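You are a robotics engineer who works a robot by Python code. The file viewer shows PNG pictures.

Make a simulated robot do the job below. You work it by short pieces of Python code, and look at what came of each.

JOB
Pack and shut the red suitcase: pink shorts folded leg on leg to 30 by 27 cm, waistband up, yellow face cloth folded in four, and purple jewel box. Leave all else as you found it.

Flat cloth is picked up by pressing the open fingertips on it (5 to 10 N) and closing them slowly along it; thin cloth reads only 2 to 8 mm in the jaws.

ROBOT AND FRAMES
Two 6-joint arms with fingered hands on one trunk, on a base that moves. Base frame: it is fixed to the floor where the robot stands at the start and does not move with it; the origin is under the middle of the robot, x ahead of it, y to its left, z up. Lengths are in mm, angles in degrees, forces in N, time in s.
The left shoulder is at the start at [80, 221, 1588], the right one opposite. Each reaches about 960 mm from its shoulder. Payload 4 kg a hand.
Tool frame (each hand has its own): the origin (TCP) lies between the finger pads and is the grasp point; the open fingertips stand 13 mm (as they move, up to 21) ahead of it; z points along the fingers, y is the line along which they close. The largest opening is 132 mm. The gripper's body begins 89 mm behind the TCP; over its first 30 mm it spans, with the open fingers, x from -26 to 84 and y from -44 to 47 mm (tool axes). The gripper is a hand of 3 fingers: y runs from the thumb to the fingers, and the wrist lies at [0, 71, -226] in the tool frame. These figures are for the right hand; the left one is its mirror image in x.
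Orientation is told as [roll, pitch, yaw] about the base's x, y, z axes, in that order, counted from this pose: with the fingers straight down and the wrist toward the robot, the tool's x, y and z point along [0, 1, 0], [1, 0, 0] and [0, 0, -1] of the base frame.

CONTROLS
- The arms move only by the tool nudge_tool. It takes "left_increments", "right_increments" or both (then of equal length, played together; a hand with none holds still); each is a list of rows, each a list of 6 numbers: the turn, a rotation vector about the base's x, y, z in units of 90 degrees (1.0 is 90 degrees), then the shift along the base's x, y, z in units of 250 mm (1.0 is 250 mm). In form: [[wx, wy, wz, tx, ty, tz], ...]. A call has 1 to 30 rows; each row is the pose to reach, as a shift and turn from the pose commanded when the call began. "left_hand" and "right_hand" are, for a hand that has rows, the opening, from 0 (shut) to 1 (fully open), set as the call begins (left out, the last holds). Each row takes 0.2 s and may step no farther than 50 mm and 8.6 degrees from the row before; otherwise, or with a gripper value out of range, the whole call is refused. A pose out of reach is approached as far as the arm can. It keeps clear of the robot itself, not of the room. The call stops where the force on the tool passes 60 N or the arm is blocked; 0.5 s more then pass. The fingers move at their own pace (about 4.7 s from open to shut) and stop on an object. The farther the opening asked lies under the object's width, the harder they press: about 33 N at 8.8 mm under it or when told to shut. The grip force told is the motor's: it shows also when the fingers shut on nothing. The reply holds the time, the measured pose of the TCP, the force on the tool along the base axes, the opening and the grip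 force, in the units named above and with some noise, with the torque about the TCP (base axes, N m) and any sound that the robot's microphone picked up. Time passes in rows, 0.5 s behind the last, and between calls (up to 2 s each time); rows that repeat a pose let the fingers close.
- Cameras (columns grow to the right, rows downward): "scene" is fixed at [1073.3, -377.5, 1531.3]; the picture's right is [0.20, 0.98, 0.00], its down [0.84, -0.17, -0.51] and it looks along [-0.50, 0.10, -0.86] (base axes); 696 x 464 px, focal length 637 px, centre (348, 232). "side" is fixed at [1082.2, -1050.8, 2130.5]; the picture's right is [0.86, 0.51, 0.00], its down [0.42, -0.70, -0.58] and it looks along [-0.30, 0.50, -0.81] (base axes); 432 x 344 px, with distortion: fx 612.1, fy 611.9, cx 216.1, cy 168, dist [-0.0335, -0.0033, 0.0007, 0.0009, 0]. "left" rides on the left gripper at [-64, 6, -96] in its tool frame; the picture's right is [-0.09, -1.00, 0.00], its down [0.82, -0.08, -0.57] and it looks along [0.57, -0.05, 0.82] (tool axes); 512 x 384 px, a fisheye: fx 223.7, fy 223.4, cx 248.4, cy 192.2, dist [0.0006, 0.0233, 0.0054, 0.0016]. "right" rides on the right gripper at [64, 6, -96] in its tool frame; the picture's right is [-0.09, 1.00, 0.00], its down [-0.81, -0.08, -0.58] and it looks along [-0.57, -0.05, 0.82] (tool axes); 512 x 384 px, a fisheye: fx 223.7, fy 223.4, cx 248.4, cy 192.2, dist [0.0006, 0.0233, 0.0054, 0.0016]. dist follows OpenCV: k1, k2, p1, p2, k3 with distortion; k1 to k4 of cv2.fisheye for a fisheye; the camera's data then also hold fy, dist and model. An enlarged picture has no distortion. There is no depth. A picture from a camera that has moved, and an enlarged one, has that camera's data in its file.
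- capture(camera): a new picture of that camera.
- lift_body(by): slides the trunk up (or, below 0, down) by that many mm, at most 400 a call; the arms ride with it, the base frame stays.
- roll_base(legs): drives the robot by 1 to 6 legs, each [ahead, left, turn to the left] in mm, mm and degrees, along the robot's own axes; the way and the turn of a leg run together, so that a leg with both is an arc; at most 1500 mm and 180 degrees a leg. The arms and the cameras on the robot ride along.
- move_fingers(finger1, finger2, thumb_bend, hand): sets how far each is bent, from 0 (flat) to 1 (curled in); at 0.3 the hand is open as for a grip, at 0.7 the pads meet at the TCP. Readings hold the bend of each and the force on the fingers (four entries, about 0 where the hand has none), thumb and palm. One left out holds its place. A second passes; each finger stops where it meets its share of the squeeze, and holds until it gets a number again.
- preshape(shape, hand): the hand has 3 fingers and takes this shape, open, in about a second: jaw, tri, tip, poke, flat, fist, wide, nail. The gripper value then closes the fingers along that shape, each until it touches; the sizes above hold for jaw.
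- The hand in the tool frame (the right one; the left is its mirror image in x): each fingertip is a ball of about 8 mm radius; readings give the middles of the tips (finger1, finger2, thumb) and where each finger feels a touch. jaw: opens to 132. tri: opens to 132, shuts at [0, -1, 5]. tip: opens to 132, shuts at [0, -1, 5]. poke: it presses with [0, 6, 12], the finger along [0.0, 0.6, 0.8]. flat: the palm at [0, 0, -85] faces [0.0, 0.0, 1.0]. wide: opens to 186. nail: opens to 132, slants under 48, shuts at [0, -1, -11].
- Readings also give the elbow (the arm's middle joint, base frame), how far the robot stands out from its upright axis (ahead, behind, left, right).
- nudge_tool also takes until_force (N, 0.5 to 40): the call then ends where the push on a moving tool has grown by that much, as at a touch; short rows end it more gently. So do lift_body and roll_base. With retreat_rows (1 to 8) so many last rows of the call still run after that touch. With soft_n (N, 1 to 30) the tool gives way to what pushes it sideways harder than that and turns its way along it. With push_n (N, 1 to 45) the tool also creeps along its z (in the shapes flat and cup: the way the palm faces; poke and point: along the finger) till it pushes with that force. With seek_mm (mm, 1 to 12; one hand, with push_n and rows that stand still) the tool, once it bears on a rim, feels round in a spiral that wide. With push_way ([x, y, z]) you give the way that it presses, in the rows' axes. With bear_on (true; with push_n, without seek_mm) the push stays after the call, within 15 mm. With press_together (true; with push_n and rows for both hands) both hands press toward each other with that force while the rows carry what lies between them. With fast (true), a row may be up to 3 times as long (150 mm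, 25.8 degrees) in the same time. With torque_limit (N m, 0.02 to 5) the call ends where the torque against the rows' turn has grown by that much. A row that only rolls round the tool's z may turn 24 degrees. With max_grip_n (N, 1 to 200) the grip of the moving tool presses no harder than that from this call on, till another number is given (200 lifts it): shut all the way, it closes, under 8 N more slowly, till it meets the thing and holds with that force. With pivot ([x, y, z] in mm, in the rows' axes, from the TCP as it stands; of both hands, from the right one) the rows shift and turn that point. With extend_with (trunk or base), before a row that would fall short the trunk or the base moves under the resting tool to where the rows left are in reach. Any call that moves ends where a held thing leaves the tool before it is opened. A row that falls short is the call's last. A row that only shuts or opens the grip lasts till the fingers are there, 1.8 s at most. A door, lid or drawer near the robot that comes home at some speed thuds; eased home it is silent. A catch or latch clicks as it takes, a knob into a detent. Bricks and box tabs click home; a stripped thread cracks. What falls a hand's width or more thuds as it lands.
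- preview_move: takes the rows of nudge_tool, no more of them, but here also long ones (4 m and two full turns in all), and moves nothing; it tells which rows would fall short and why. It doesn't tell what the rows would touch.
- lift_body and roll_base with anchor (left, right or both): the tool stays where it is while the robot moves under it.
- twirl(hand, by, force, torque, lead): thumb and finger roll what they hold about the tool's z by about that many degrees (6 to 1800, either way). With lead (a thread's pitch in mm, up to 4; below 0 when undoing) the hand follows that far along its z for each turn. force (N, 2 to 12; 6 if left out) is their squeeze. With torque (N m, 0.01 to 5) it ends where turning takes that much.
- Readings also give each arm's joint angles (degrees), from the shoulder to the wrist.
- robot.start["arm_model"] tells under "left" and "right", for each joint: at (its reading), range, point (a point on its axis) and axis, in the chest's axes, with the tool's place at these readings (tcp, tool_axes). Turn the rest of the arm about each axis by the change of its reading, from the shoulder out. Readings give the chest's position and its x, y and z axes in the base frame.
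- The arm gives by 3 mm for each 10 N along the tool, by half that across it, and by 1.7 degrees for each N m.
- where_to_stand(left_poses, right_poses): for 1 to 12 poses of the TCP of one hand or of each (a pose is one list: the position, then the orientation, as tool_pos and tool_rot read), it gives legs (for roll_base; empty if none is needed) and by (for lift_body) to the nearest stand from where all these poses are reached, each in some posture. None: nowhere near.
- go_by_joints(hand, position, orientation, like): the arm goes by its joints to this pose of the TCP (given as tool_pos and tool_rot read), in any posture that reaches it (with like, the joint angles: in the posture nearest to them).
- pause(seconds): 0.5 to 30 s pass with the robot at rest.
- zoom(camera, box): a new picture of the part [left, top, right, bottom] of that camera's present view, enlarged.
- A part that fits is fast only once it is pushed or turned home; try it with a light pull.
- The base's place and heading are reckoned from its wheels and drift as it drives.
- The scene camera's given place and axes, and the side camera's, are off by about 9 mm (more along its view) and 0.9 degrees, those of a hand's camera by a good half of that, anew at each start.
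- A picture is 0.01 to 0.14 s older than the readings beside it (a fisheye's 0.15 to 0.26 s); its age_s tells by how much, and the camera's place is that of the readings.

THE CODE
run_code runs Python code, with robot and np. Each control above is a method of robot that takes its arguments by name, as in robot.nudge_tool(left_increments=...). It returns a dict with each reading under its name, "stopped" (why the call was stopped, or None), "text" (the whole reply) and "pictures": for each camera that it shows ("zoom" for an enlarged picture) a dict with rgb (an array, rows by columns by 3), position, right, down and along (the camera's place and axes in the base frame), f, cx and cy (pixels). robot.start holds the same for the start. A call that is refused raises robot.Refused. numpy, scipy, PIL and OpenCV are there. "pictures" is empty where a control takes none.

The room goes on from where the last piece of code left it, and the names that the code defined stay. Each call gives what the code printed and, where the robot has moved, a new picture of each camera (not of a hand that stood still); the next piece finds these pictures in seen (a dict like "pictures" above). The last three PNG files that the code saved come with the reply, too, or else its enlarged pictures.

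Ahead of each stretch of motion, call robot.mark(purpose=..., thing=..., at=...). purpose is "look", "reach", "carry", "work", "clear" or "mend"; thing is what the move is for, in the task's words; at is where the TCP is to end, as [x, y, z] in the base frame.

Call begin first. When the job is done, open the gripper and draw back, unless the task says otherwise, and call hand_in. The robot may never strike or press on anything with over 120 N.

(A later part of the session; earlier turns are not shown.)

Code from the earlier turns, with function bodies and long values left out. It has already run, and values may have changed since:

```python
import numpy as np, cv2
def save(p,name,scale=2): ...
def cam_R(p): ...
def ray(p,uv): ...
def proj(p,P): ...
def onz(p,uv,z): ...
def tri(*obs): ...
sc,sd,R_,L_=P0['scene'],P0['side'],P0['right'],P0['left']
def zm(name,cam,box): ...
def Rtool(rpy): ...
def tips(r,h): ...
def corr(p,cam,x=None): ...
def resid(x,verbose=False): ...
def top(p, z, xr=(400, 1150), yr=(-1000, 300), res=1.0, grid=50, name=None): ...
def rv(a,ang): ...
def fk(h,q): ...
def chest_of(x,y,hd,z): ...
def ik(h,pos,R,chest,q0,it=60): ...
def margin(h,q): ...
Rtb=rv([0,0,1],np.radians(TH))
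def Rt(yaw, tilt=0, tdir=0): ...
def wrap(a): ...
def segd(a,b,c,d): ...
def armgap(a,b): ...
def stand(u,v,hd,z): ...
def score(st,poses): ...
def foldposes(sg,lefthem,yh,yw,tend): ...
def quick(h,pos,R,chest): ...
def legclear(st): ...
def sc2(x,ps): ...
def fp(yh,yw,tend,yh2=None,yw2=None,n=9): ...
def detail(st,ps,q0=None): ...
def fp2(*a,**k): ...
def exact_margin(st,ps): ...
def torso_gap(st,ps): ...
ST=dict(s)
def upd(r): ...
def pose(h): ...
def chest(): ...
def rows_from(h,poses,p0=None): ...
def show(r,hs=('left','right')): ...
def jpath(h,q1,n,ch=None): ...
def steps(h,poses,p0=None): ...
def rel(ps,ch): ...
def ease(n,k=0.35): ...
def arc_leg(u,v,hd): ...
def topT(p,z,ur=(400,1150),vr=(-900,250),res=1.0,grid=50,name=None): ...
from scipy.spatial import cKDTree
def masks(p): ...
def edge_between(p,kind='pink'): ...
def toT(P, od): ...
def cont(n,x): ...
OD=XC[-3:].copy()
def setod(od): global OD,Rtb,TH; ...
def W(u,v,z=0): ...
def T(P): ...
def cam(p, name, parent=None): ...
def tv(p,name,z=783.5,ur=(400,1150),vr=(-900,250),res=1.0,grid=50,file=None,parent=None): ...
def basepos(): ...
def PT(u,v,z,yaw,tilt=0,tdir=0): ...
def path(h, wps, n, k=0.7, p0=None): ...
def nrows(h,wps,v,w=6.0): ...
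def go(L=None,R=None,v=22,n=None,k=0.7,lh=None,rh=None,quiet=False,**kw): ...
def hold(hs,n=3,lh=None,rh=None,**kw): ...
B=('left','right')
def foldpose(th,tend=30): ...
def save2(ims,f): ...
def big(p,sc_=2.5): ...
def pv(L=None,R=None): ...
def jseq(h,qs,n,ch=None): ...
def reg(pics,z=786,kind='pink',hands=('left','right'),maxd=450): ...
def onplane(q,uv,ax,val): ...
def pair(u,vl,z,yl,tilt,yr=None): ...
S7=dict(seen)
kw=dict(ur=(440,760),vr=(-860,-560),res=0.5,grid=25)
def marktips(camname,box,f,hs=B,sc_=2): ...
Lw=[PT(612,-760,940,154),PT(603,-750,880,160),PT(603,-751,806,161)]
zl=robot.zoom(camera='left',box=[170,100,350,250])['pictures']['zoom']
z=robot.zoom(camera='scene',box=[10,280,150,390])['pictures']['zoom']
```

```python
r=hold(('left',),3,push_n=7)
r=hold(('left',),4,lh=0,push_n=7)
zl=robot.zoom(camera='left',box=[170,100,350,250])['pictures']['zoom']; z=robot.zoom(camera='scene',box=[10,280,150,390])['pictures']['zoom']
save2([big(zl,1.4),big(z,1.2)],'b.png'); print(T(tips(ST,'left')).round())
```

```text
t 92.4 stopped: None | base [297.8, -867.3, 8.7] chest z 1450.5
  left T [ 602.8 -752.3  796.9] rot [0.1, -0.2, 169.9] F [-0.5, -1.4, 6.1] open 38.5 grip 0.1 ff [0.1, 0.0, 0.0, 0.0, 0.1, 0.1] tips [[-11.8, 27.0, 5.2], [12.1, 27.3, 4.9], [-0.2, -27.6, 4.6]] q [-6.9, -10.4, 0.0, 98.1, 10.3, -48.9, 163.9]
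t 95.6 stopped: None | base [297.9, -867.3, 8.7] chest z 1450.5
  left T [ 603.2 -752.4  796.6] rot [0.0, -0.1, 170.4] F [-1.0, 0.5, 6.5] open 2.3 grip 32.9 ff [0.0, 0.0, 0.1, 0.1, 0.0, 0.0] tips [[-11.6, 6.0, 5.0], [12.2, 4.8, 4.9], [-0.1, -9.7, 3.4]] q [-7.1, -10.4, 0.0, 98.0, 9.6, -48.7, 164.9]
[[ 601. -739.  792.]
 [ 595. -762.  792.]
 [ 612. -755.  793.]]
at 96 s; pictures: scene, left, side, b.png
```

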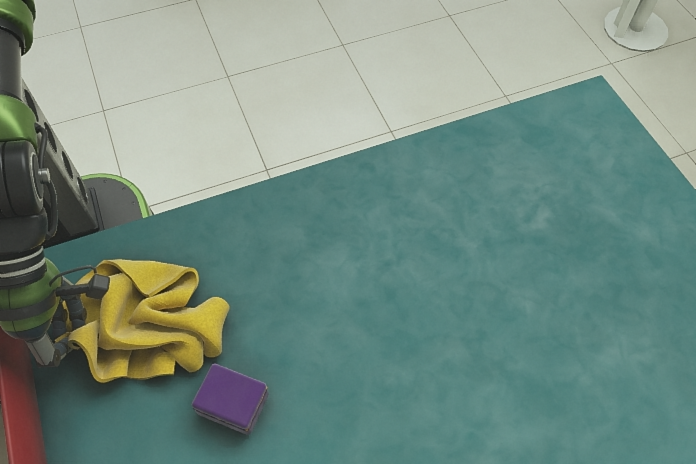

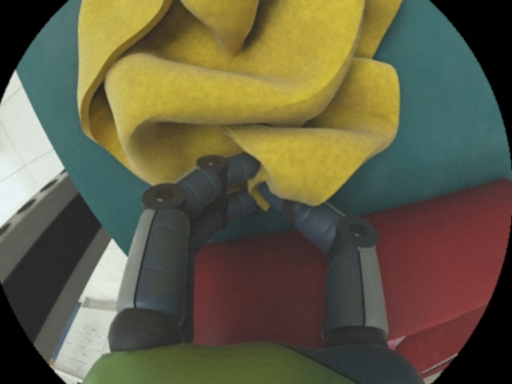

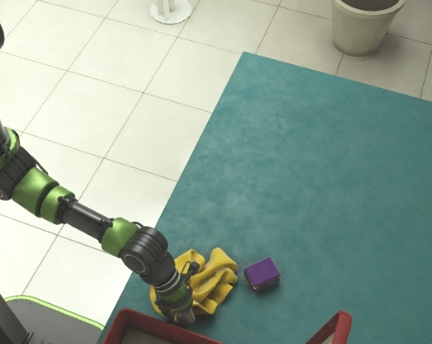

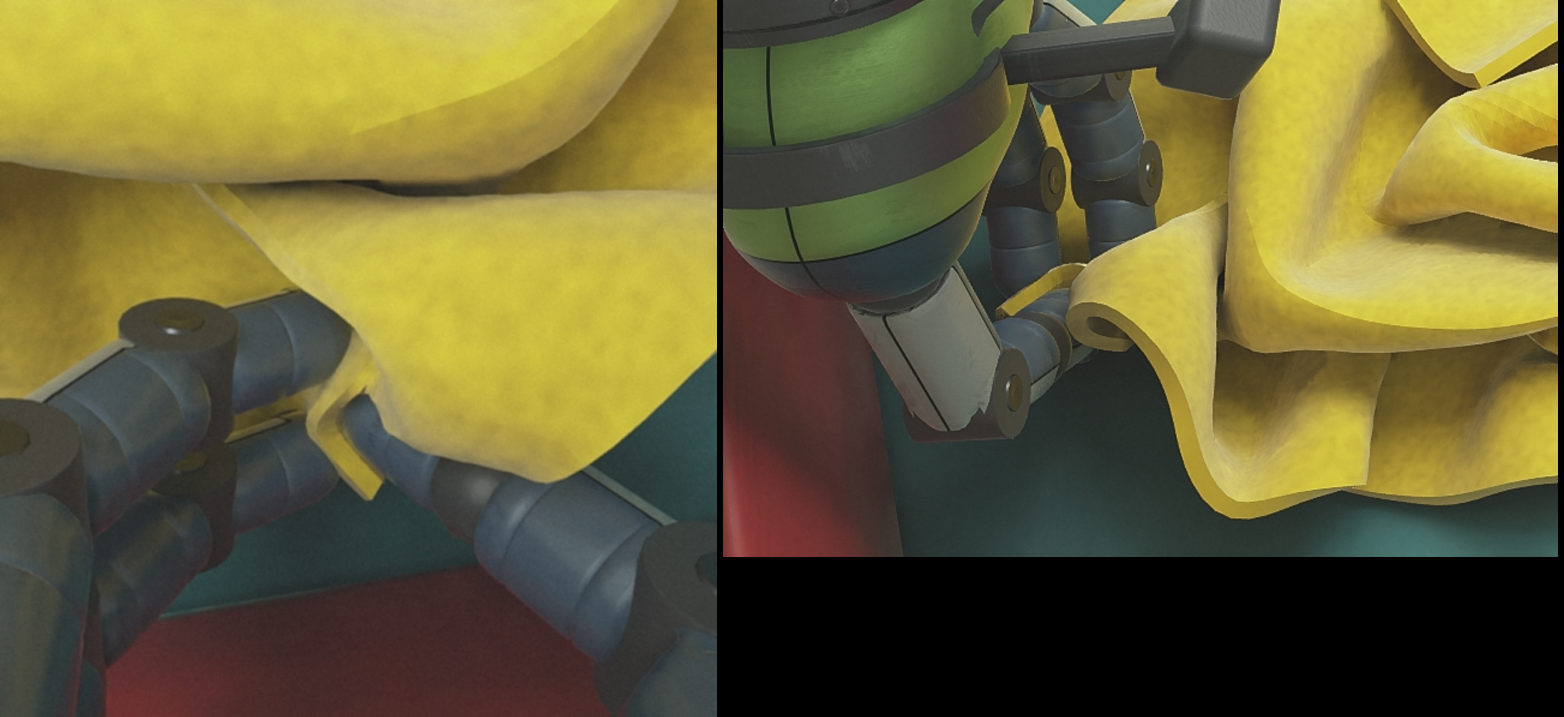

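```python
robot.mark(purpose='work',thing='yellow face cloth',at=W(635,-690,1225).tolist())
Lw=[PT(603,-745,880,161),PT(610,-705,1030,161,10,180),PT(635,-690,1225,163,32,180)]
print(pv(Lw)); detail(basepos(),[(w,None) for w in Lw],{h:ST[h+'_joint angles'] for h in B})
r=go(L=Lw,n=18)
```

```text
left hand would fall short: row 3 (row 3: joint 3 at its end (1 is at the shoulder); short by 87.0 mm and 10.0 degrees; the last pose is in reach with the trunk moved by 100.0 mm; with extend_with the robot looks for a place from which the rows are in reach)
 l e0 re 255 elz1075 q[ -6 -10 112   9 -62 167] 
 l e0 re 371 elz1074 q[  1  -9 134  13 -77 162] 
 l e52 re 477 elz1080 q[  4   4 147  14 -87 165] 
t 98.8 stopped: None | base [297.8, -867.3, 8.7] chest z 1450.4
  left T [ 620.7 -692.9 1130.8] rot [-6.8, 20.7, 169.9] F [0.7, 0.2, 0.3] open 2.2 grip 33.1 ff [0.0, 0.0, 0.0, 0.0, 0.0, 0.1] tips [[-11.6, 6.0, 5.0], [11.8, 4.9, 4.3], [-0.1, -9.7, 3.4]] q [4.9, -5.7, 0.0, 146.8, 15.8, -81.6, 161.5]
  ! left hand out of reach, approached as far as the arm can: row 14 (row 14: joint 3 at its end (1 is at the shoulder); short by 25.0 mm and 3.0 degrees)
at 99 s; pictures: scene, left, side
```

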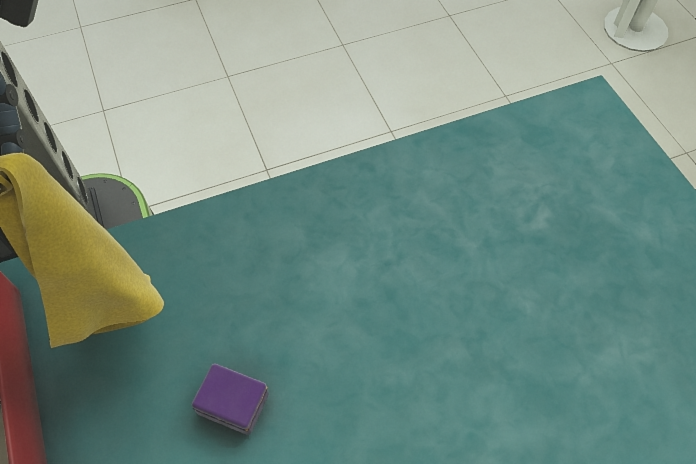

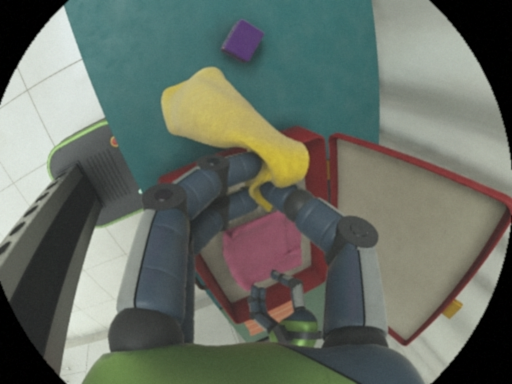

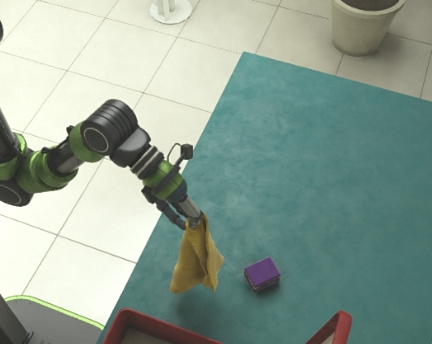

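```python
Y1=robot.zoom(camera='scene',box=[0,140,260,370])['pictures']['zoom']; Y2=robot.zoom(camera='side',box=[150,200,260,310])['pictures']['zoom']
save2([big(Y1,1.5),big(Y2,2.2)],'a.png')
zl=robot.zoom(camera='left',box=[150,50,330,230])['pictures']['zoom']; save2([big(zl,1.6)],'b.png')
rr=robot.capture(camera='right')['pictures']['right']; save2([big(rr,2)],'c.png')
```

```text
at 102 s; pictures: b.png, c.png
```

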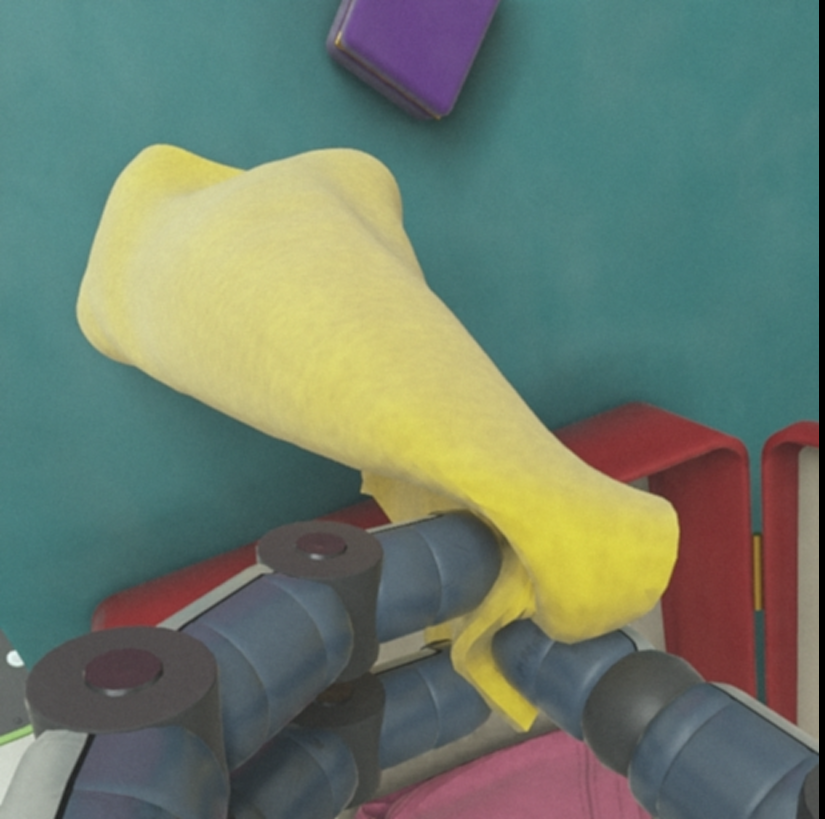

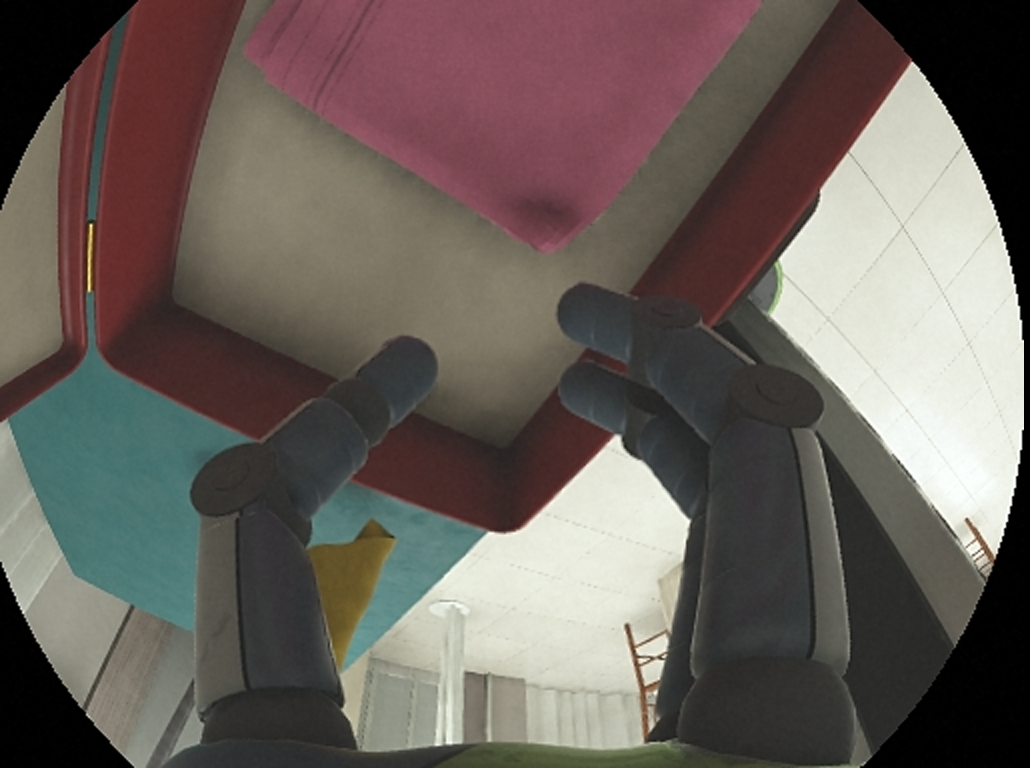

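View /workdir/runs/start0/a.png

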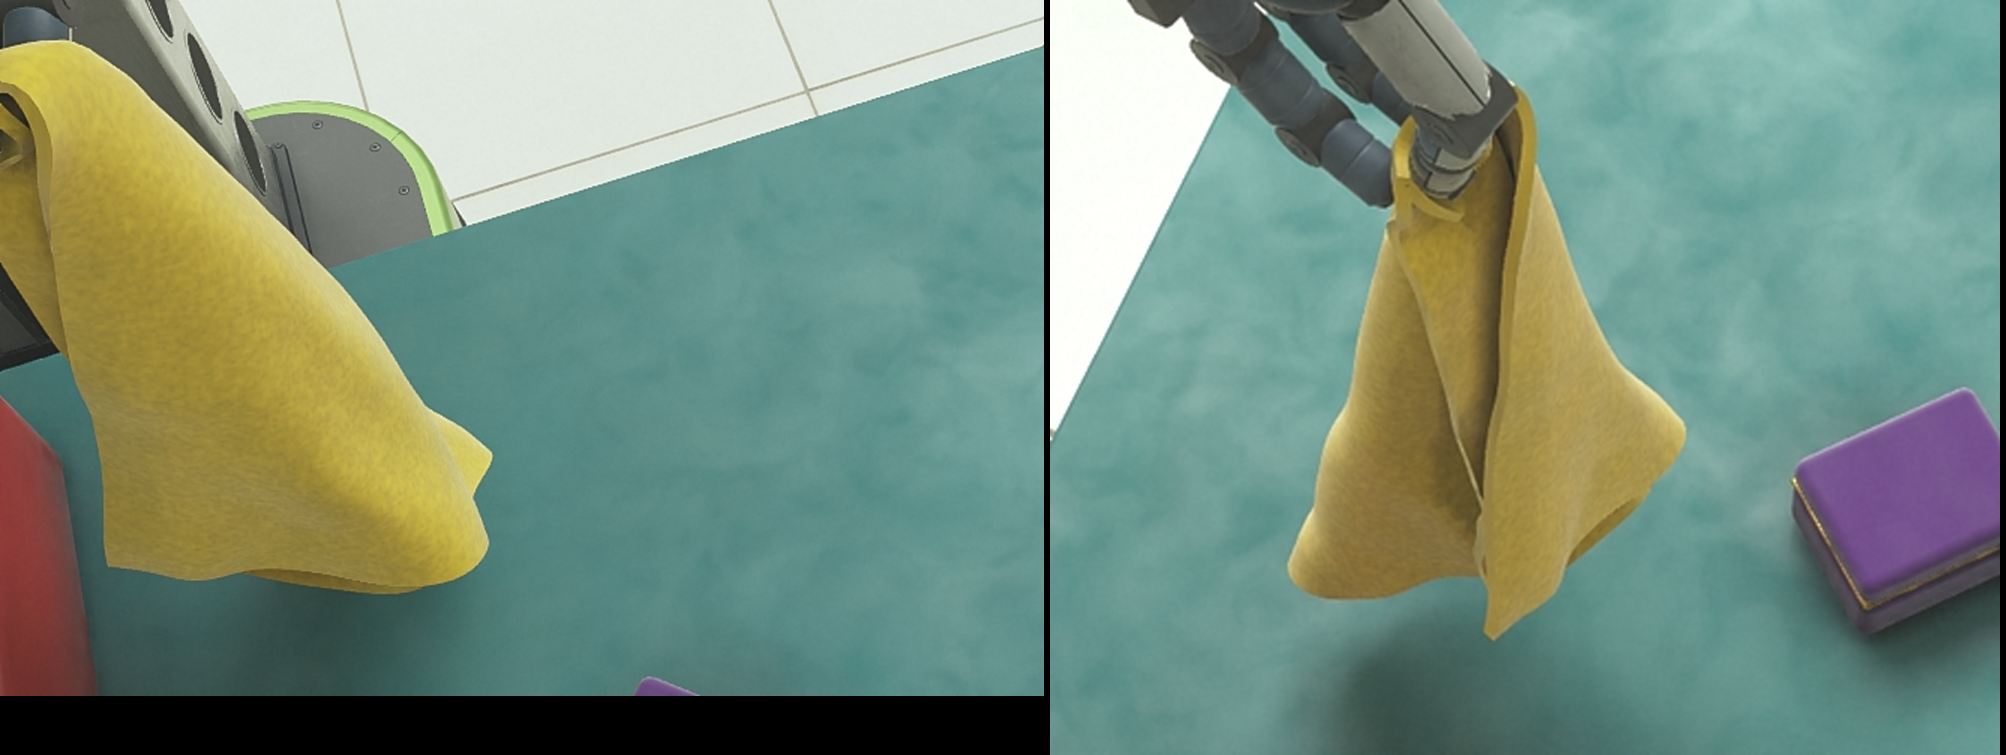

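```python
c1,c2=cam(Y1,'scene'),cam(Y2,'side')
def t12(a,b,s1=1.5,s2=2.2,off=1050): return tri((c1,(a[0]/s1,a[1]/s1)),(c2,((b[0]-off)/s2,b[1]/s2)))
print('C',t12((107,567),(1492,638)))
print('hem pt',t12((200,580),(1555,590)),t12((488,545),(1685,430)),t12((93,410),(1485,430)),t12((50,200),(1520,170)))
print(ST['left_tool_pos'],T(ST['left_tool_pos']).round())
```

```text
C (array([ 660.6, -740.5,  940.6]), [0.3, 0.3])
hem pt (array([ 671.4, -715.7,  931.9]), [0.1, 0.1]) (array([ 680.6, -631.3,  896.1]), [4.4, 4.4]) (array([ 650.2, -712.5, 1017.1]), [1.1, 1.1]) (array([ 651.8, -682.6, 1118.3]), [2.0, 2.0])
[730.6, -580.8, 1130.8] [ 621. -693. 1131.]
at 102 s; pictures: none, as the robot has not moved
```

```python
def Rax(zdir,ydir):
    z=np.array(zdir,float); z/=np.linalg.norm(z); y=np.array(ydir,float); y-=z*(y@z); y/=np.linalg.norm(y); return Rtb@np.c_[np.cross(y,z),y,z]
G=np.array([666,-716,953.]); q0={h:ST[h+'_joint angles'] for h in B}; bp=basepos(); PLn=pose('left')
for el,az,ya in((35,80,163),(35,88,175),(25,85,170),(45,85,170)):
    zd=np.array([np.cos(np.radians(el))*np.cos(np.radians(az)),np.cos(np.radians(el))*np.sin(np.radians(az)),-np.sin(np.radians(el))])
    Rg=Rax(zd,[np.cos(np.radians(ya)),np.sin(np.radians(ya)),-0.1]); print(el,az,ya)
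    detail(bp,[(PLn,(W(*(G-65*zd)),Rg)),(PLn,(W(*G),Rg))],q0); print(pv(None,[(W(*(G-65*zd)),Rg),(W(*G),Rg)]))
```

```text
35 80 163
 l e0 re 437 elz1074 q[  4  -5 146  15 -81 162] r e345 re 214 elz1076 q[-27   5 105  10 -46 172] gap 162
 l e0 re 437 elz1074 q[  4  -5 146  15 -81 162] r e382 re 163 elz1082 q[-33  10  94   4 -40 172] gap 162
right hand would fall short: row 1, 2 (row 1: joint 6 at its end (1 is at the shoulder); short by 201.0 mm and 58.0 degrees; another posture of the arm reaches the last pose; with extend_with the robot looks for a place from which the rows are in reach)
35 88 175
 l e0 re 437 elz1074 q[  4  -5 146  15 -81 162] r e242 re 196 elz1079 q[-24   6  99  26 -44 172] gap 165
 l e0 re 437 elz1074 q[  4  -5 146  15 -81 162] r e265 re 151 elz1084 q[-30  10  89  22 -36 172] gap 165
right hand would fall short: row 1, 2 (row 1: joint 6 at its end (1 is at the shoulder); short by 193.0 mm and 51.0 degrees; another posture of the arm reaches the last pose; with extend_with the robot looks for a place from which the rows are in reach)
25 85 170
 l e0 re 437 elz1074 q[  4  -5 146  15 -81 162] r e202 re 182 elz1076 q[-22   1  96  41 -32 172] gap 176
 l e0 re 437 elz1074 q[  4  -5 146  15 -81 162] r e229 re 141 elz1081 q[-29   6  86  36 -24 172] gap 176
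right hand would fall short: row 1, 2 (row 1: joint 6 at its end (1 is at the shoulder); short by 188.0 mm and 58.0 degrees; another posture of the arm reaches the last pose; with extend_with the robot looks for a place from which the rows are in reach)
45 85 170
 l e0 re 437 elz1074 q[  4  -5 146  15 -81 162] r e318 re 213 elz1082 q[-30  11 102   7 -57 172] gap 147
 l e0 re 437 elz1074 q[  4  -5 146  15 -81 162] r e344 re 163 elz1088 q[-34  15  91   2 -48 172] gap 145
right hand would fall short: row 1, 2 (row 1: joint 6 at its end (1 is at the shoulder); short by 206.0 mm and 49.0 degrees; another posture of the arm reaches the last pose; with extend_with the robot looks for a place from which the rows are in reach)
at 105 s; pictures: scene, side
```

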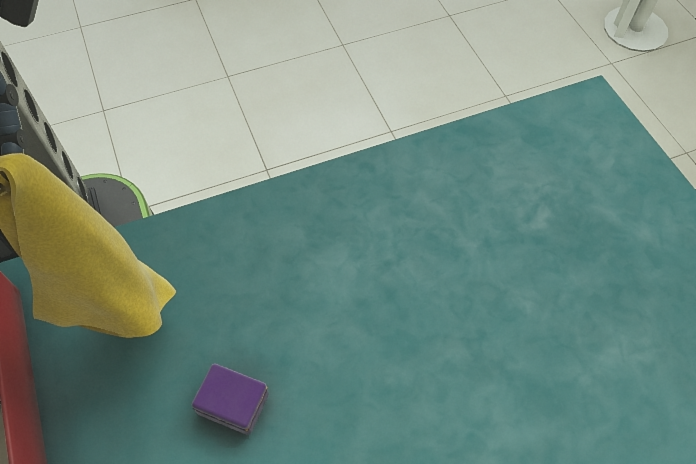

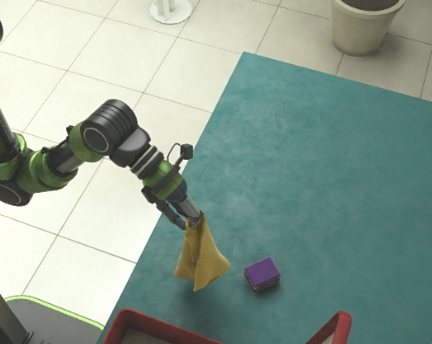

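```python
SC_=(130,-380,0,1450)
def Rapp(el,az,side=-90,dz=0):
    zd=np.array([np.cos(np.radians(el))*np.cos(np.radians(az)),np.cos(np.radians(el))*np.sin(np.radians(az)),-np.sin(np.radians(el))])
    return zd,Rax(zd,[np.cos(np.radians(az+side)),np.sin(np.radians(az+side)),dz])
for yl,az in((100,20),(115,35)):
    zd,Rg=Rapp(35,az); G=np.array([790,-375,950.]); PLn=PT(790,-320,1128,yl,15,170)
    detail(SC_,[(PLn,(W(*(G-80*zd)),Rg)),(PLn,(W(*G),Rg))],q0)
detail(SC_,[(PT(u,-265,z,y,t,180),PT(u,-495,z,-y,t,180)) for u,z,y,t in((650,1080,75,35),(600,1040,75,35),(830,900,75,35),(650,810,75,35),(650,810,60,45))],q0);
```

```text
l e0 re 187 elz1154 q[ -9  32  97  38 -97 120] r e0 re 220 elz1076 q[-11   0 104  53 -67  55] gap 165
 l e0 re 187 elz1154 q[ -9  32  97  38 -97 120] r e0 re 141 elz1088 q[-12  10  85  56 -60  47] gap 165
 l e0 re 202 elz1144 q[-10  30 100  32 -89 132] r e0 re 189 elz1082 q[ -3   6  97  62 -85  42] gap 170
 l e0 re 202 elz1144 q[-10  30 100  32 -89 132] r e0 re 116 elz1098 q[ -7  15  78  62 -77  35] gap 170
 l e0 re 345 elz1077 q[  -7    2  129   36 -102   87] r e0 re 345 elz1077 q[  -6    2  130   37 -102   86] gap 230
 l e0 re 366 elz1074 q[ -8  -9 133  35 -95  83] r e0 re 366 elz1074 q[ -7  -9 133  35 -95  83] gap 230
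 l e0 re  98 elz1113 q[ -4  21  73  39 -72  62] r e0 re  98 elz1113 q[ -4  20  73  39 -72  62] gap 230
 l e0 re 166 elz1073 q[ -7  -7  91  40 -64  58] r e0 re 165 elz1074 q[ -6  -7  91  40 -64  58] gap 230
 l e0 re 168 elz1074 q[ -8  -9  92  35 -61  43] r e0 re 168 elz1074 q[ -8  -9  92  35 -61  43] gap 230
at 105 s; pictures: none, as the robot has not moved
```

```python
robot.mark(purpose='carry',thing='yellow face cloth',at=W(790,-320,1135).tolist())
leg=arc_leg(130,-385,0.0); print(leg)
r=upd(robot.roll_base(legs=[leg])); show(r); print(basepos().round(1))
PLn=PT(790,-310,1140,100,15,170); zd,Rg=Rapp(35,20); PRn=(W(*(np.array([790,-375,960.])-150*zd)),Rg)
print(T(PRn[0]).round(),pv([PLn],[PRn]))
```

```text
[-20.00492293315723, 520.9851595387937, 0.5586151321177226]
t 108.1 stopped: None | base [192.9, -367.5, 9.8] chest z 1450.5
  left T [ 594.2 -169.1 1131.1] rot [-6.9, 20.7, 170.9] F [0.8, 0.3, 0.1] open 2.2 grip 32.8 ff [0.1, 0.0, 0.0, 0.0, 0.0, 0.0] tips [[-12.7, 6.3, 4.0], [11.8, 4.9, 4.3], [-0.1, -9.7, 3.4]] q [5.0, -5.7, 0.0, 146.8, 15.9, -81.5, 161.4]
  right T [ 608.5 -484.3  989.7] rot [-0.2, -0.1, -134.8] F [0.7, -0.1, 0.7] open 31.6 grip 0.0 ff [0.1, 0.0, 0.1, 0.0, 0.0, 0.1] tips [[12.0, 23.9, 6.6], [-11.7, 24.8, 5.7], [0.7, -25.6, 3.3]] q [-13.8, 0.4, 0.0, 120.1, 13.8, -82.8, 161.5]
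[ 1.2430e+02 -3.9590e+02  5.0000e-01  1.4505e+03]
[ 675. -417. 1046.] every row is in reach
at 108 s; pictures: scene, right, left, side
```

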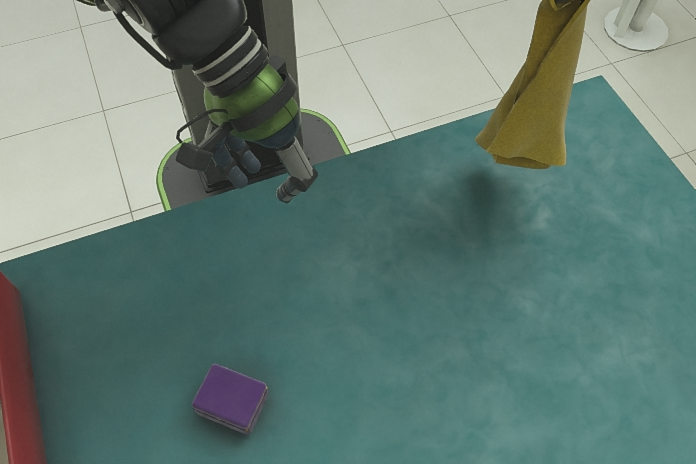

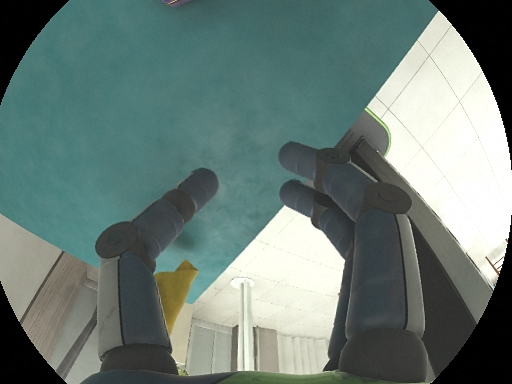

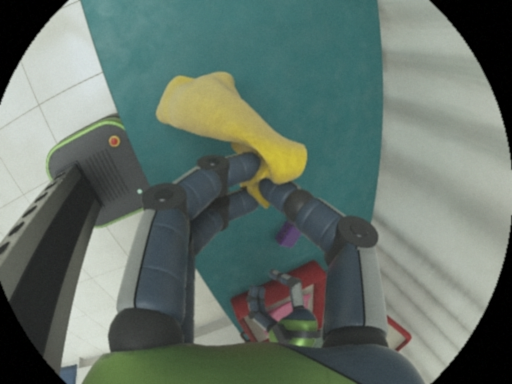

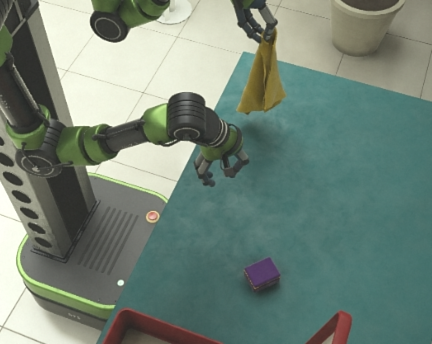

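```python
Lw=[PT(700,-240,1140,135,18,175),PT(790,-310,1135,100,15,170)]; Rw=[PT(625,-480,1020,-105,25,-165),(W(*(np.array([790,-385,950.])-150*zd)),Rg)]
print(pv(Lw,Rw))
robot.mark(purpose='reach',thing='yellow face cloth',at=W(790,-375,950).tolist())
r=go(L=Lw,R=Rw,n=18,rh=0.4)
```

```text
every row is in reach
t 114.6 stopped: None | base [192.9, -367.2, 9.8] chest z 1450.5
  left T [ 789.7 -307.9 1134.7] rot [-13.8, 5.2, 108.7] F [0.0, 0.3, 0.4] open 2.3 grip 33.0 ff [0.0, 0.0, 0.0, 0.0, 0.0, 0.0] tips [[-11.3, 6.3, 4.9], [11.7, 3.8, 3.4], [-0.1, -9.7, 3.4]] q [-6.9, 32.7, 0.0, 97.7, 39.8, -99.2, 119.1]
  right T [ 674.6 -425.6 1036. ] rot [54.8, 0.1, -60.7] F [0.5, -1.6, 0.6] open 52.1 grip 0.1 ff [0.0, 0.0, 0.0, 0.0, 0.0, 0.1] tips [[12.2, 33.7, 5.9], [-11.3, 34.6, 5.7], [-0.6, -34.6, 3.9]] q [-9.6, -7.3, 0.0, 119.4, 51.1, -72.1, 60.9]
at 115 s; pictures: scene, right, left, side
```

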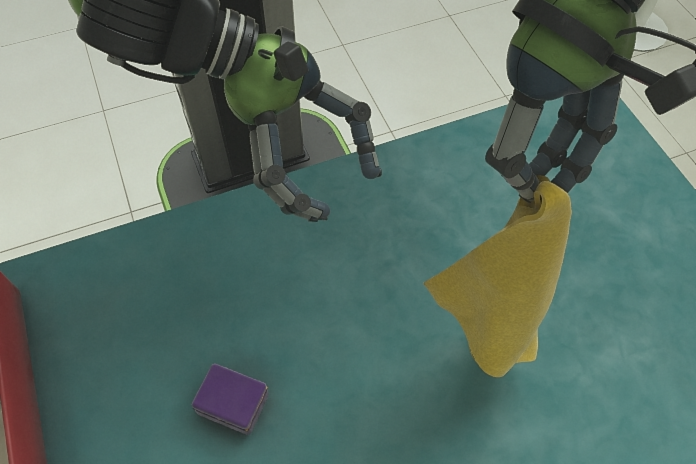

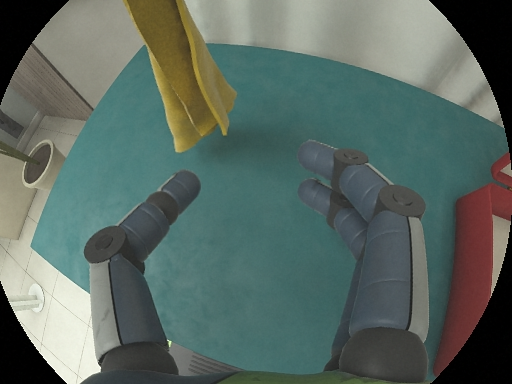

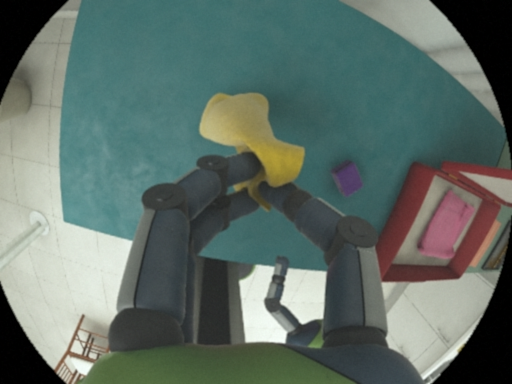

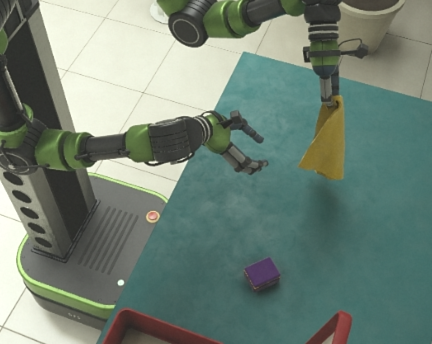

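```python
ims=[]
for i in range(4):
    r=upd(robot.pause(seconds=0.7)); p=robot.capture(camera='scene')['pictures']['scene']; ims.append(big({'rgb':np.asarray(p['rgb'])[160:400,400:600]},1.8))
save2(ims,'a.png')
marktips('scene',[240,120,600,260],'b.png');
```

```text
at 120 s; pictures: scene, side, a.png, b.png
```

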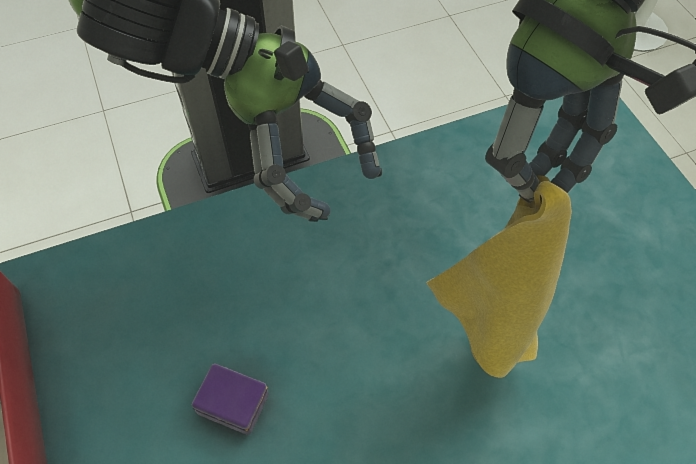

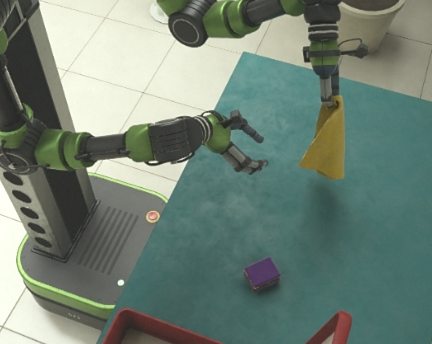

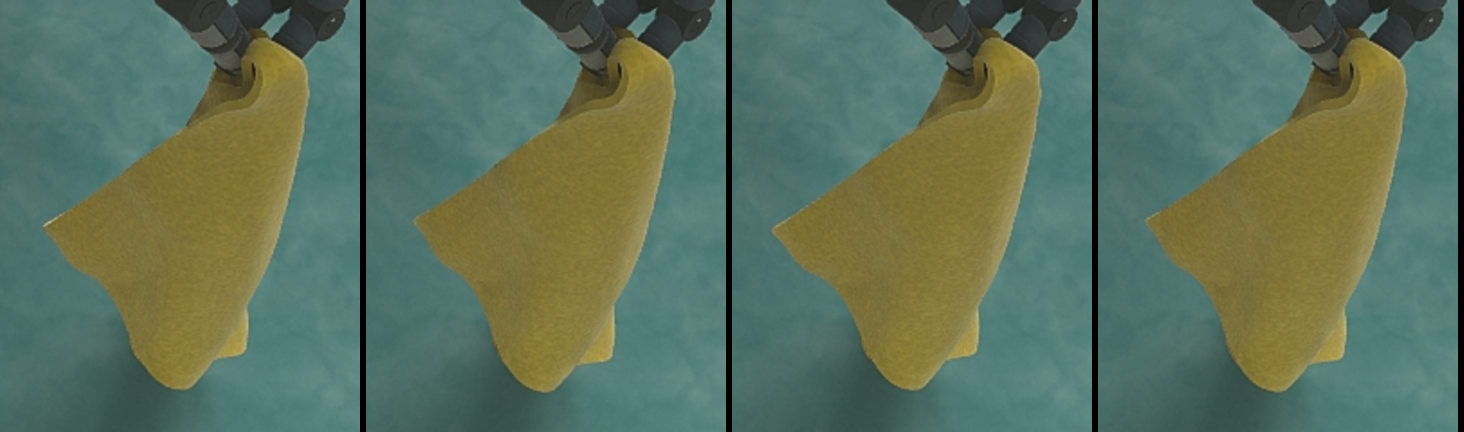

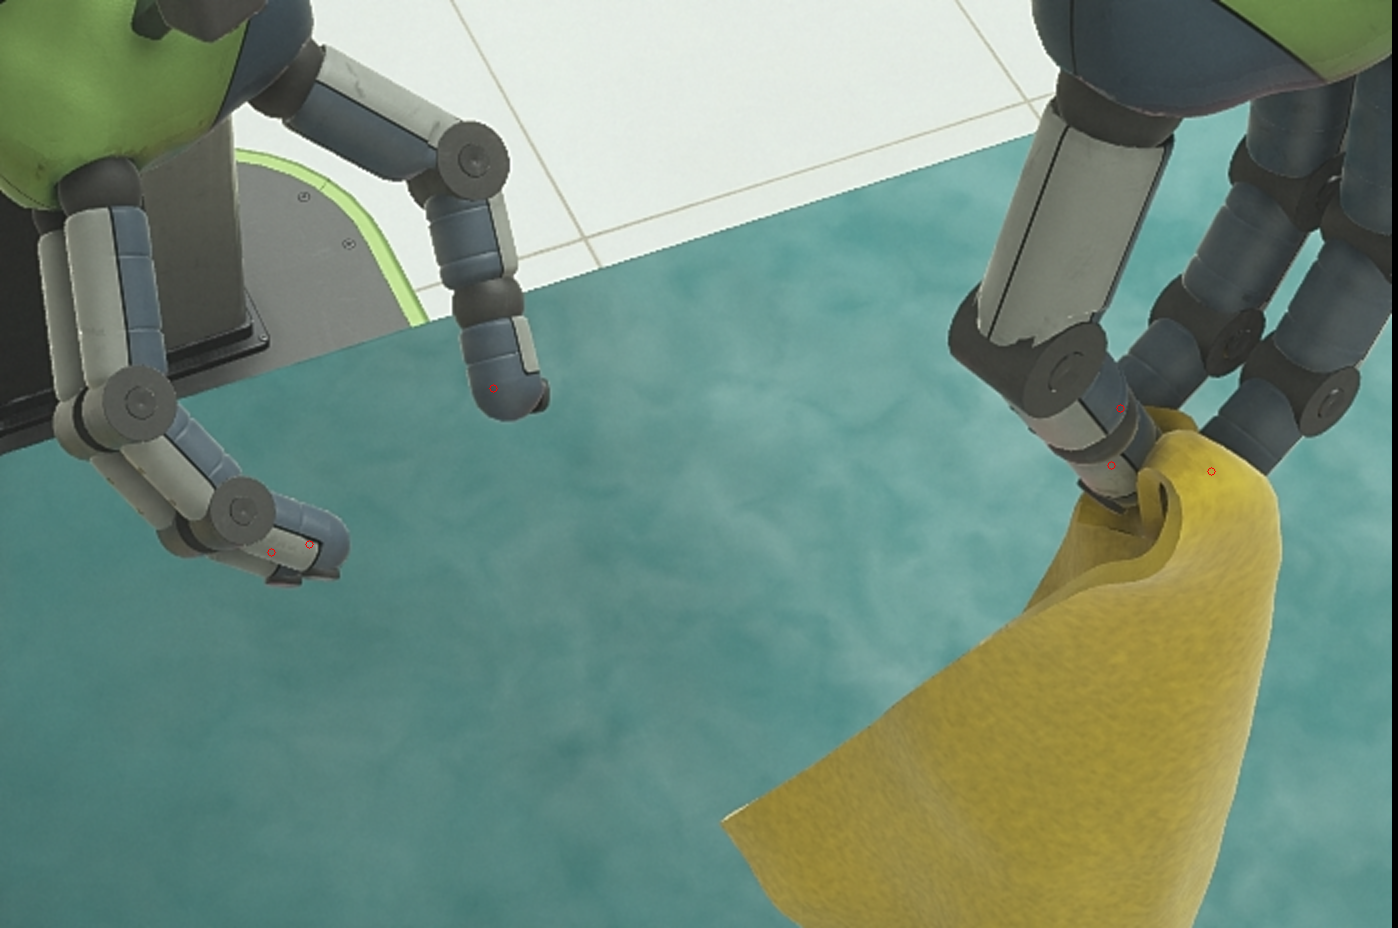

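```python
setod(OD+[0,3,0])
Y1=robot.zoom(camera='scene',box=[400,170,600,390])['pictures']['zoom']; Y2=robot.zoom(camera='side',box=[280,90,370,190])['pictures']['zoom']
RP=robot.capture(camera='right')['pictures']['right']; Y3=robot.zoom(camera='right',box=[130,10,270,170])['pictures']['zoom']
save2([big(Y1,1.5),big(Y2,2.2)],'a.png'); save2([big(Y3,1.8)],'b.png')
```

```text
at 120 s; pictures: b.png
```

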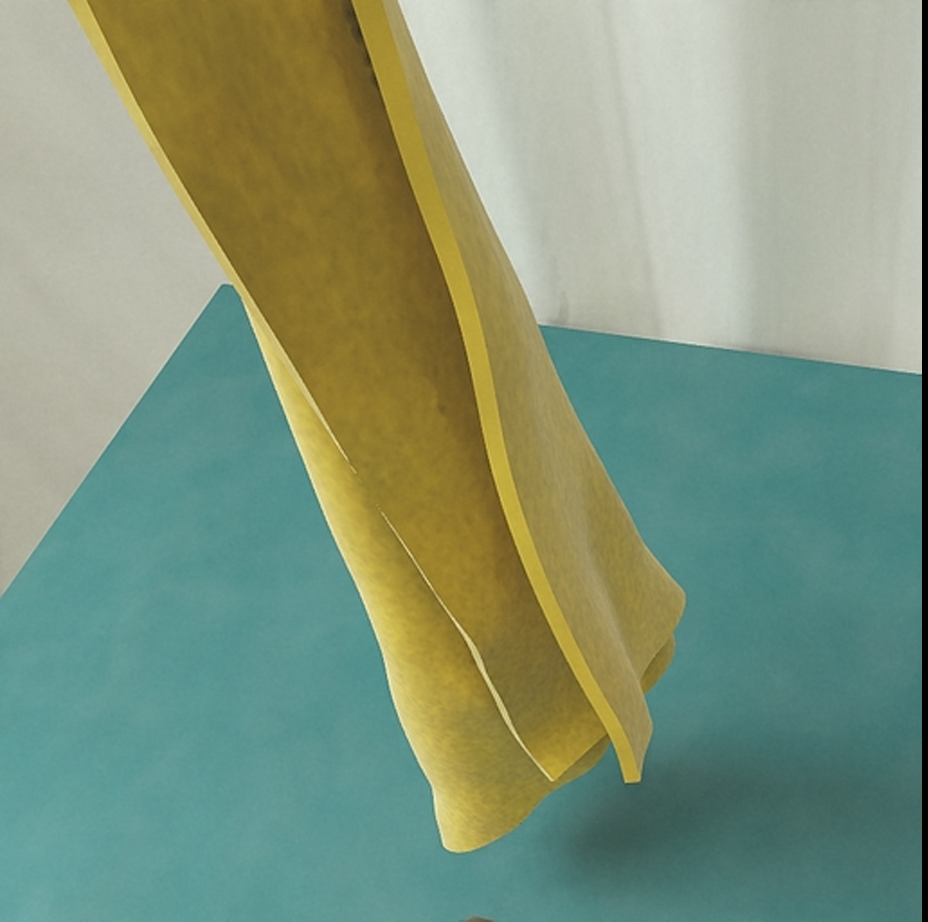

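View /workdir/runs/start0/a.png

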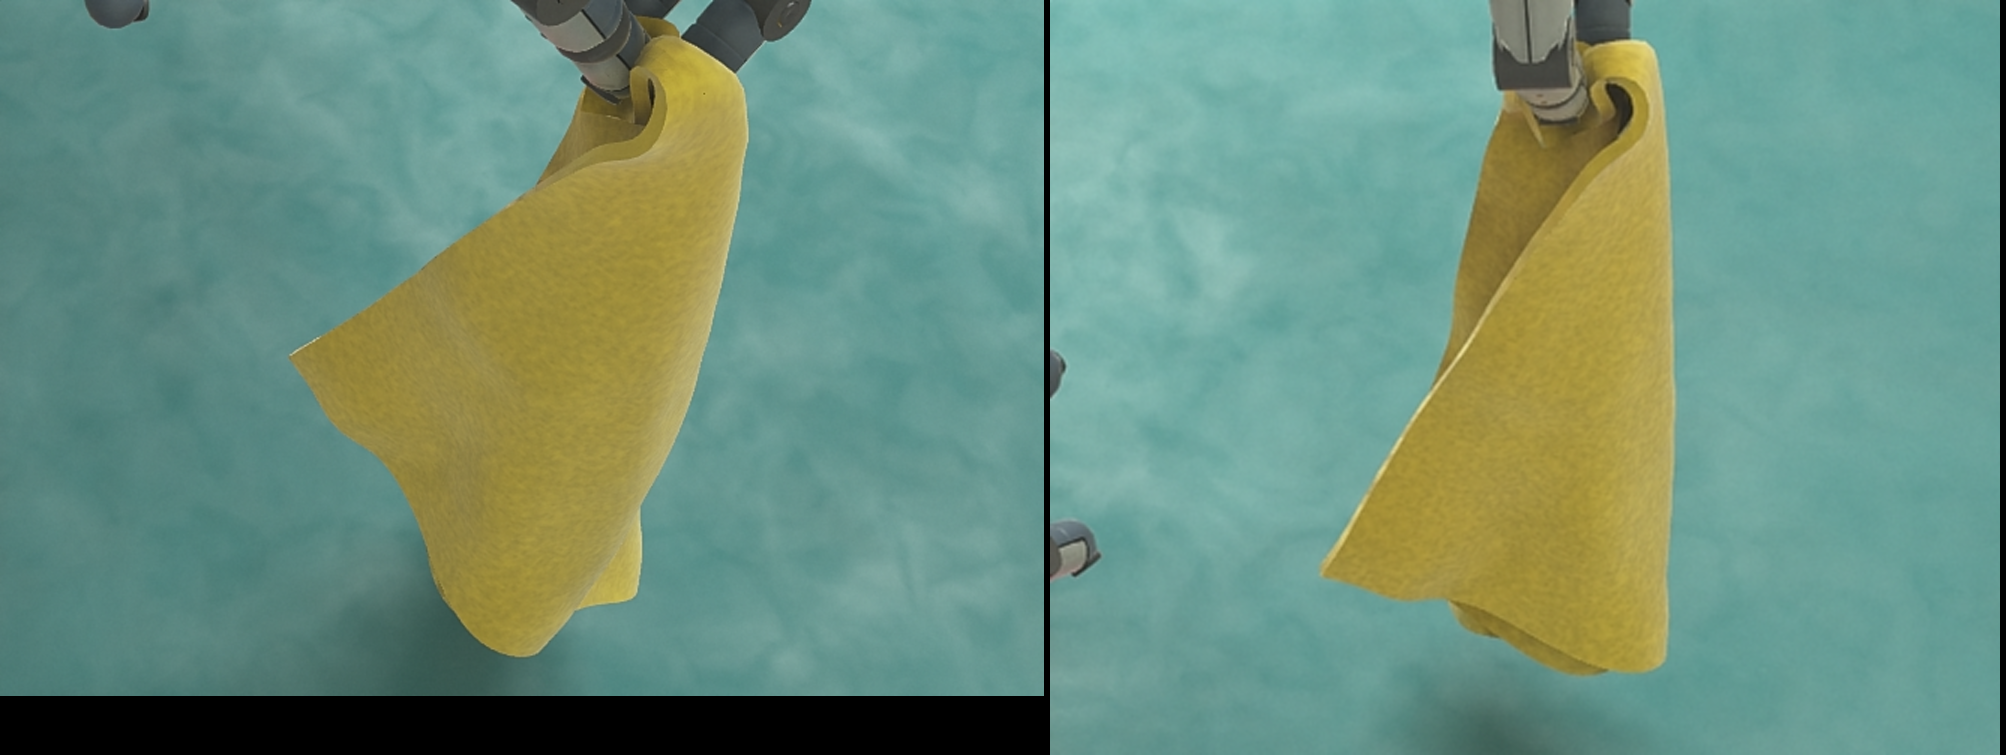

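```python
c1,c2,c3=cam(Y1,'scene'),cam(Y2,'side'),cam(Y3,'right',RP)
Cc=tri((c1,(291/1.5,355/1.5)),(c2,((1322-1050)/2.2,574/2.2)),(c3,(632/1.8,779/1.8))); print(Cc,t12((291,355),(1322,574)))
def on_curve(ca,uv,cb,poly):
    d=ray(ca,uv)[0]; ts=np.arange(50,1500,.5); P=np.array(ca['position'])+ts[:,None]*d; q=proj(cb,P); poly=np.array(poly,float)
    dense=np.vstack([np.linspace(a,b,60) for a,b in zip(poly[:-1],poly[1:])]); e=cKDTree(dense).query(np.nan_to_num(q,nan=1e6))[0]; i=e.argmin(); return P[i].round(1),round(e[i],1)
edge3=np.array([(632,779),(610,720),(560,630),(515,530),(490,440),(470,320),(430,200)])/1.8
for uv in((350,316),(410,275),(480,228)): print('CB',on_curve(c1,np.array(uv)/1.5,c3,edge3))
bot2=(np.array([(1322,574),(1370,590),(1405,600),(1450,598),(1500,618)])-[1050,0])/2.2
for uv in((325,415),(345,437),(385,462)): print('CD',on_curve(c1,np.array(uv)/1.5,c2,bot2))
print('other corner ray',[ (np.array(c3['position'])+ray(c3,(552/1.8,780/1.8))[0]*t).round() for t in(200,240,280,320)])
```

```text
(array([ 757.4, -357.6,  937.5]), [1.6, 1.5, 1.1]) (array([ 759.3, -361.2,  943.5]), [0.1, 0.1])
CB (array([ 764.8, -347.1,  971.2]), np.float64(0.4))
CB (array([ 773.1, -337. , 1005.7]), np.float64(0.2))
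CB (array([ 787.7, -332.5, 1054.7]), np.float64(2.3))
CD (array([ 781.1, -358.9,  939.5]), np.float64(0.1))
CD (array([ 789.5, -355.6,  937.1]), np.float64(0.1))
CD (array([ 798.8, -344. ,  926.9]), np.float64(0.1))
other corner ray [array([ 724., -359.,  985.]), array([ 742., -342.,  953.]), array([ 760., -326.,  921.]), array([ 778., -309.,  889.])]
at 120 s; pictures: none, as the robot has not moved
```

```python
zt=np.array([0.83,0.03,-0.55]); zt/=np.linalg.norm(zt); Rg=Rax(zt,[0.2,-0.93,0.3]); G=np.array([779,-354,956.])
Rw=[(W(*(G-80*zt)),Rg),(W(*(G-42*zt)),Rg)]; print(pv(None,Rw+[(W(*G),Rg)]))
r=go(R=Rw,n=8,rh=0.26)
RP=robot.capture(camera='right')['pictures']['right']; Y3=robot.zoom(camera='right',box=[160,60,340,240])['pictures']['zoom']
im=big(Y3,1.8); c3=cam(Y3,'right',RP)
for P_,col in ((G+4*zt,(255,0,0)),([759,-360,941],(0,0,255))):
    u,v=proj(c3,P_)[0]; cv2.circle(im,(int(u*1.8),int(v*1.8)),6,col,2)
save2([im],'b.png')
```

```text
every row is in reach
t 122.2 stopped: None | base [192.9, -367.1, 9.8] chest z 1450.5
  right T [ 743.8 -355.1  979.2] rot [55.1, -16.8, -67.2] F [1.2, -0.4, -0.6] open 33.5 grip 0.0 ff [0.0, 0.0, 0.1, 0.0, 0.1, 0.0] tips [[12.2, 24.5, 5.0], [-11.9, 24.4, 4.7], [0.2, -25.6, 3.9]] q [-26.0, 3.9, 0.0, 100.1, 23.6, -56.2, 70.1]
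at 122 s; pictures: scene, right, side, b.png
```

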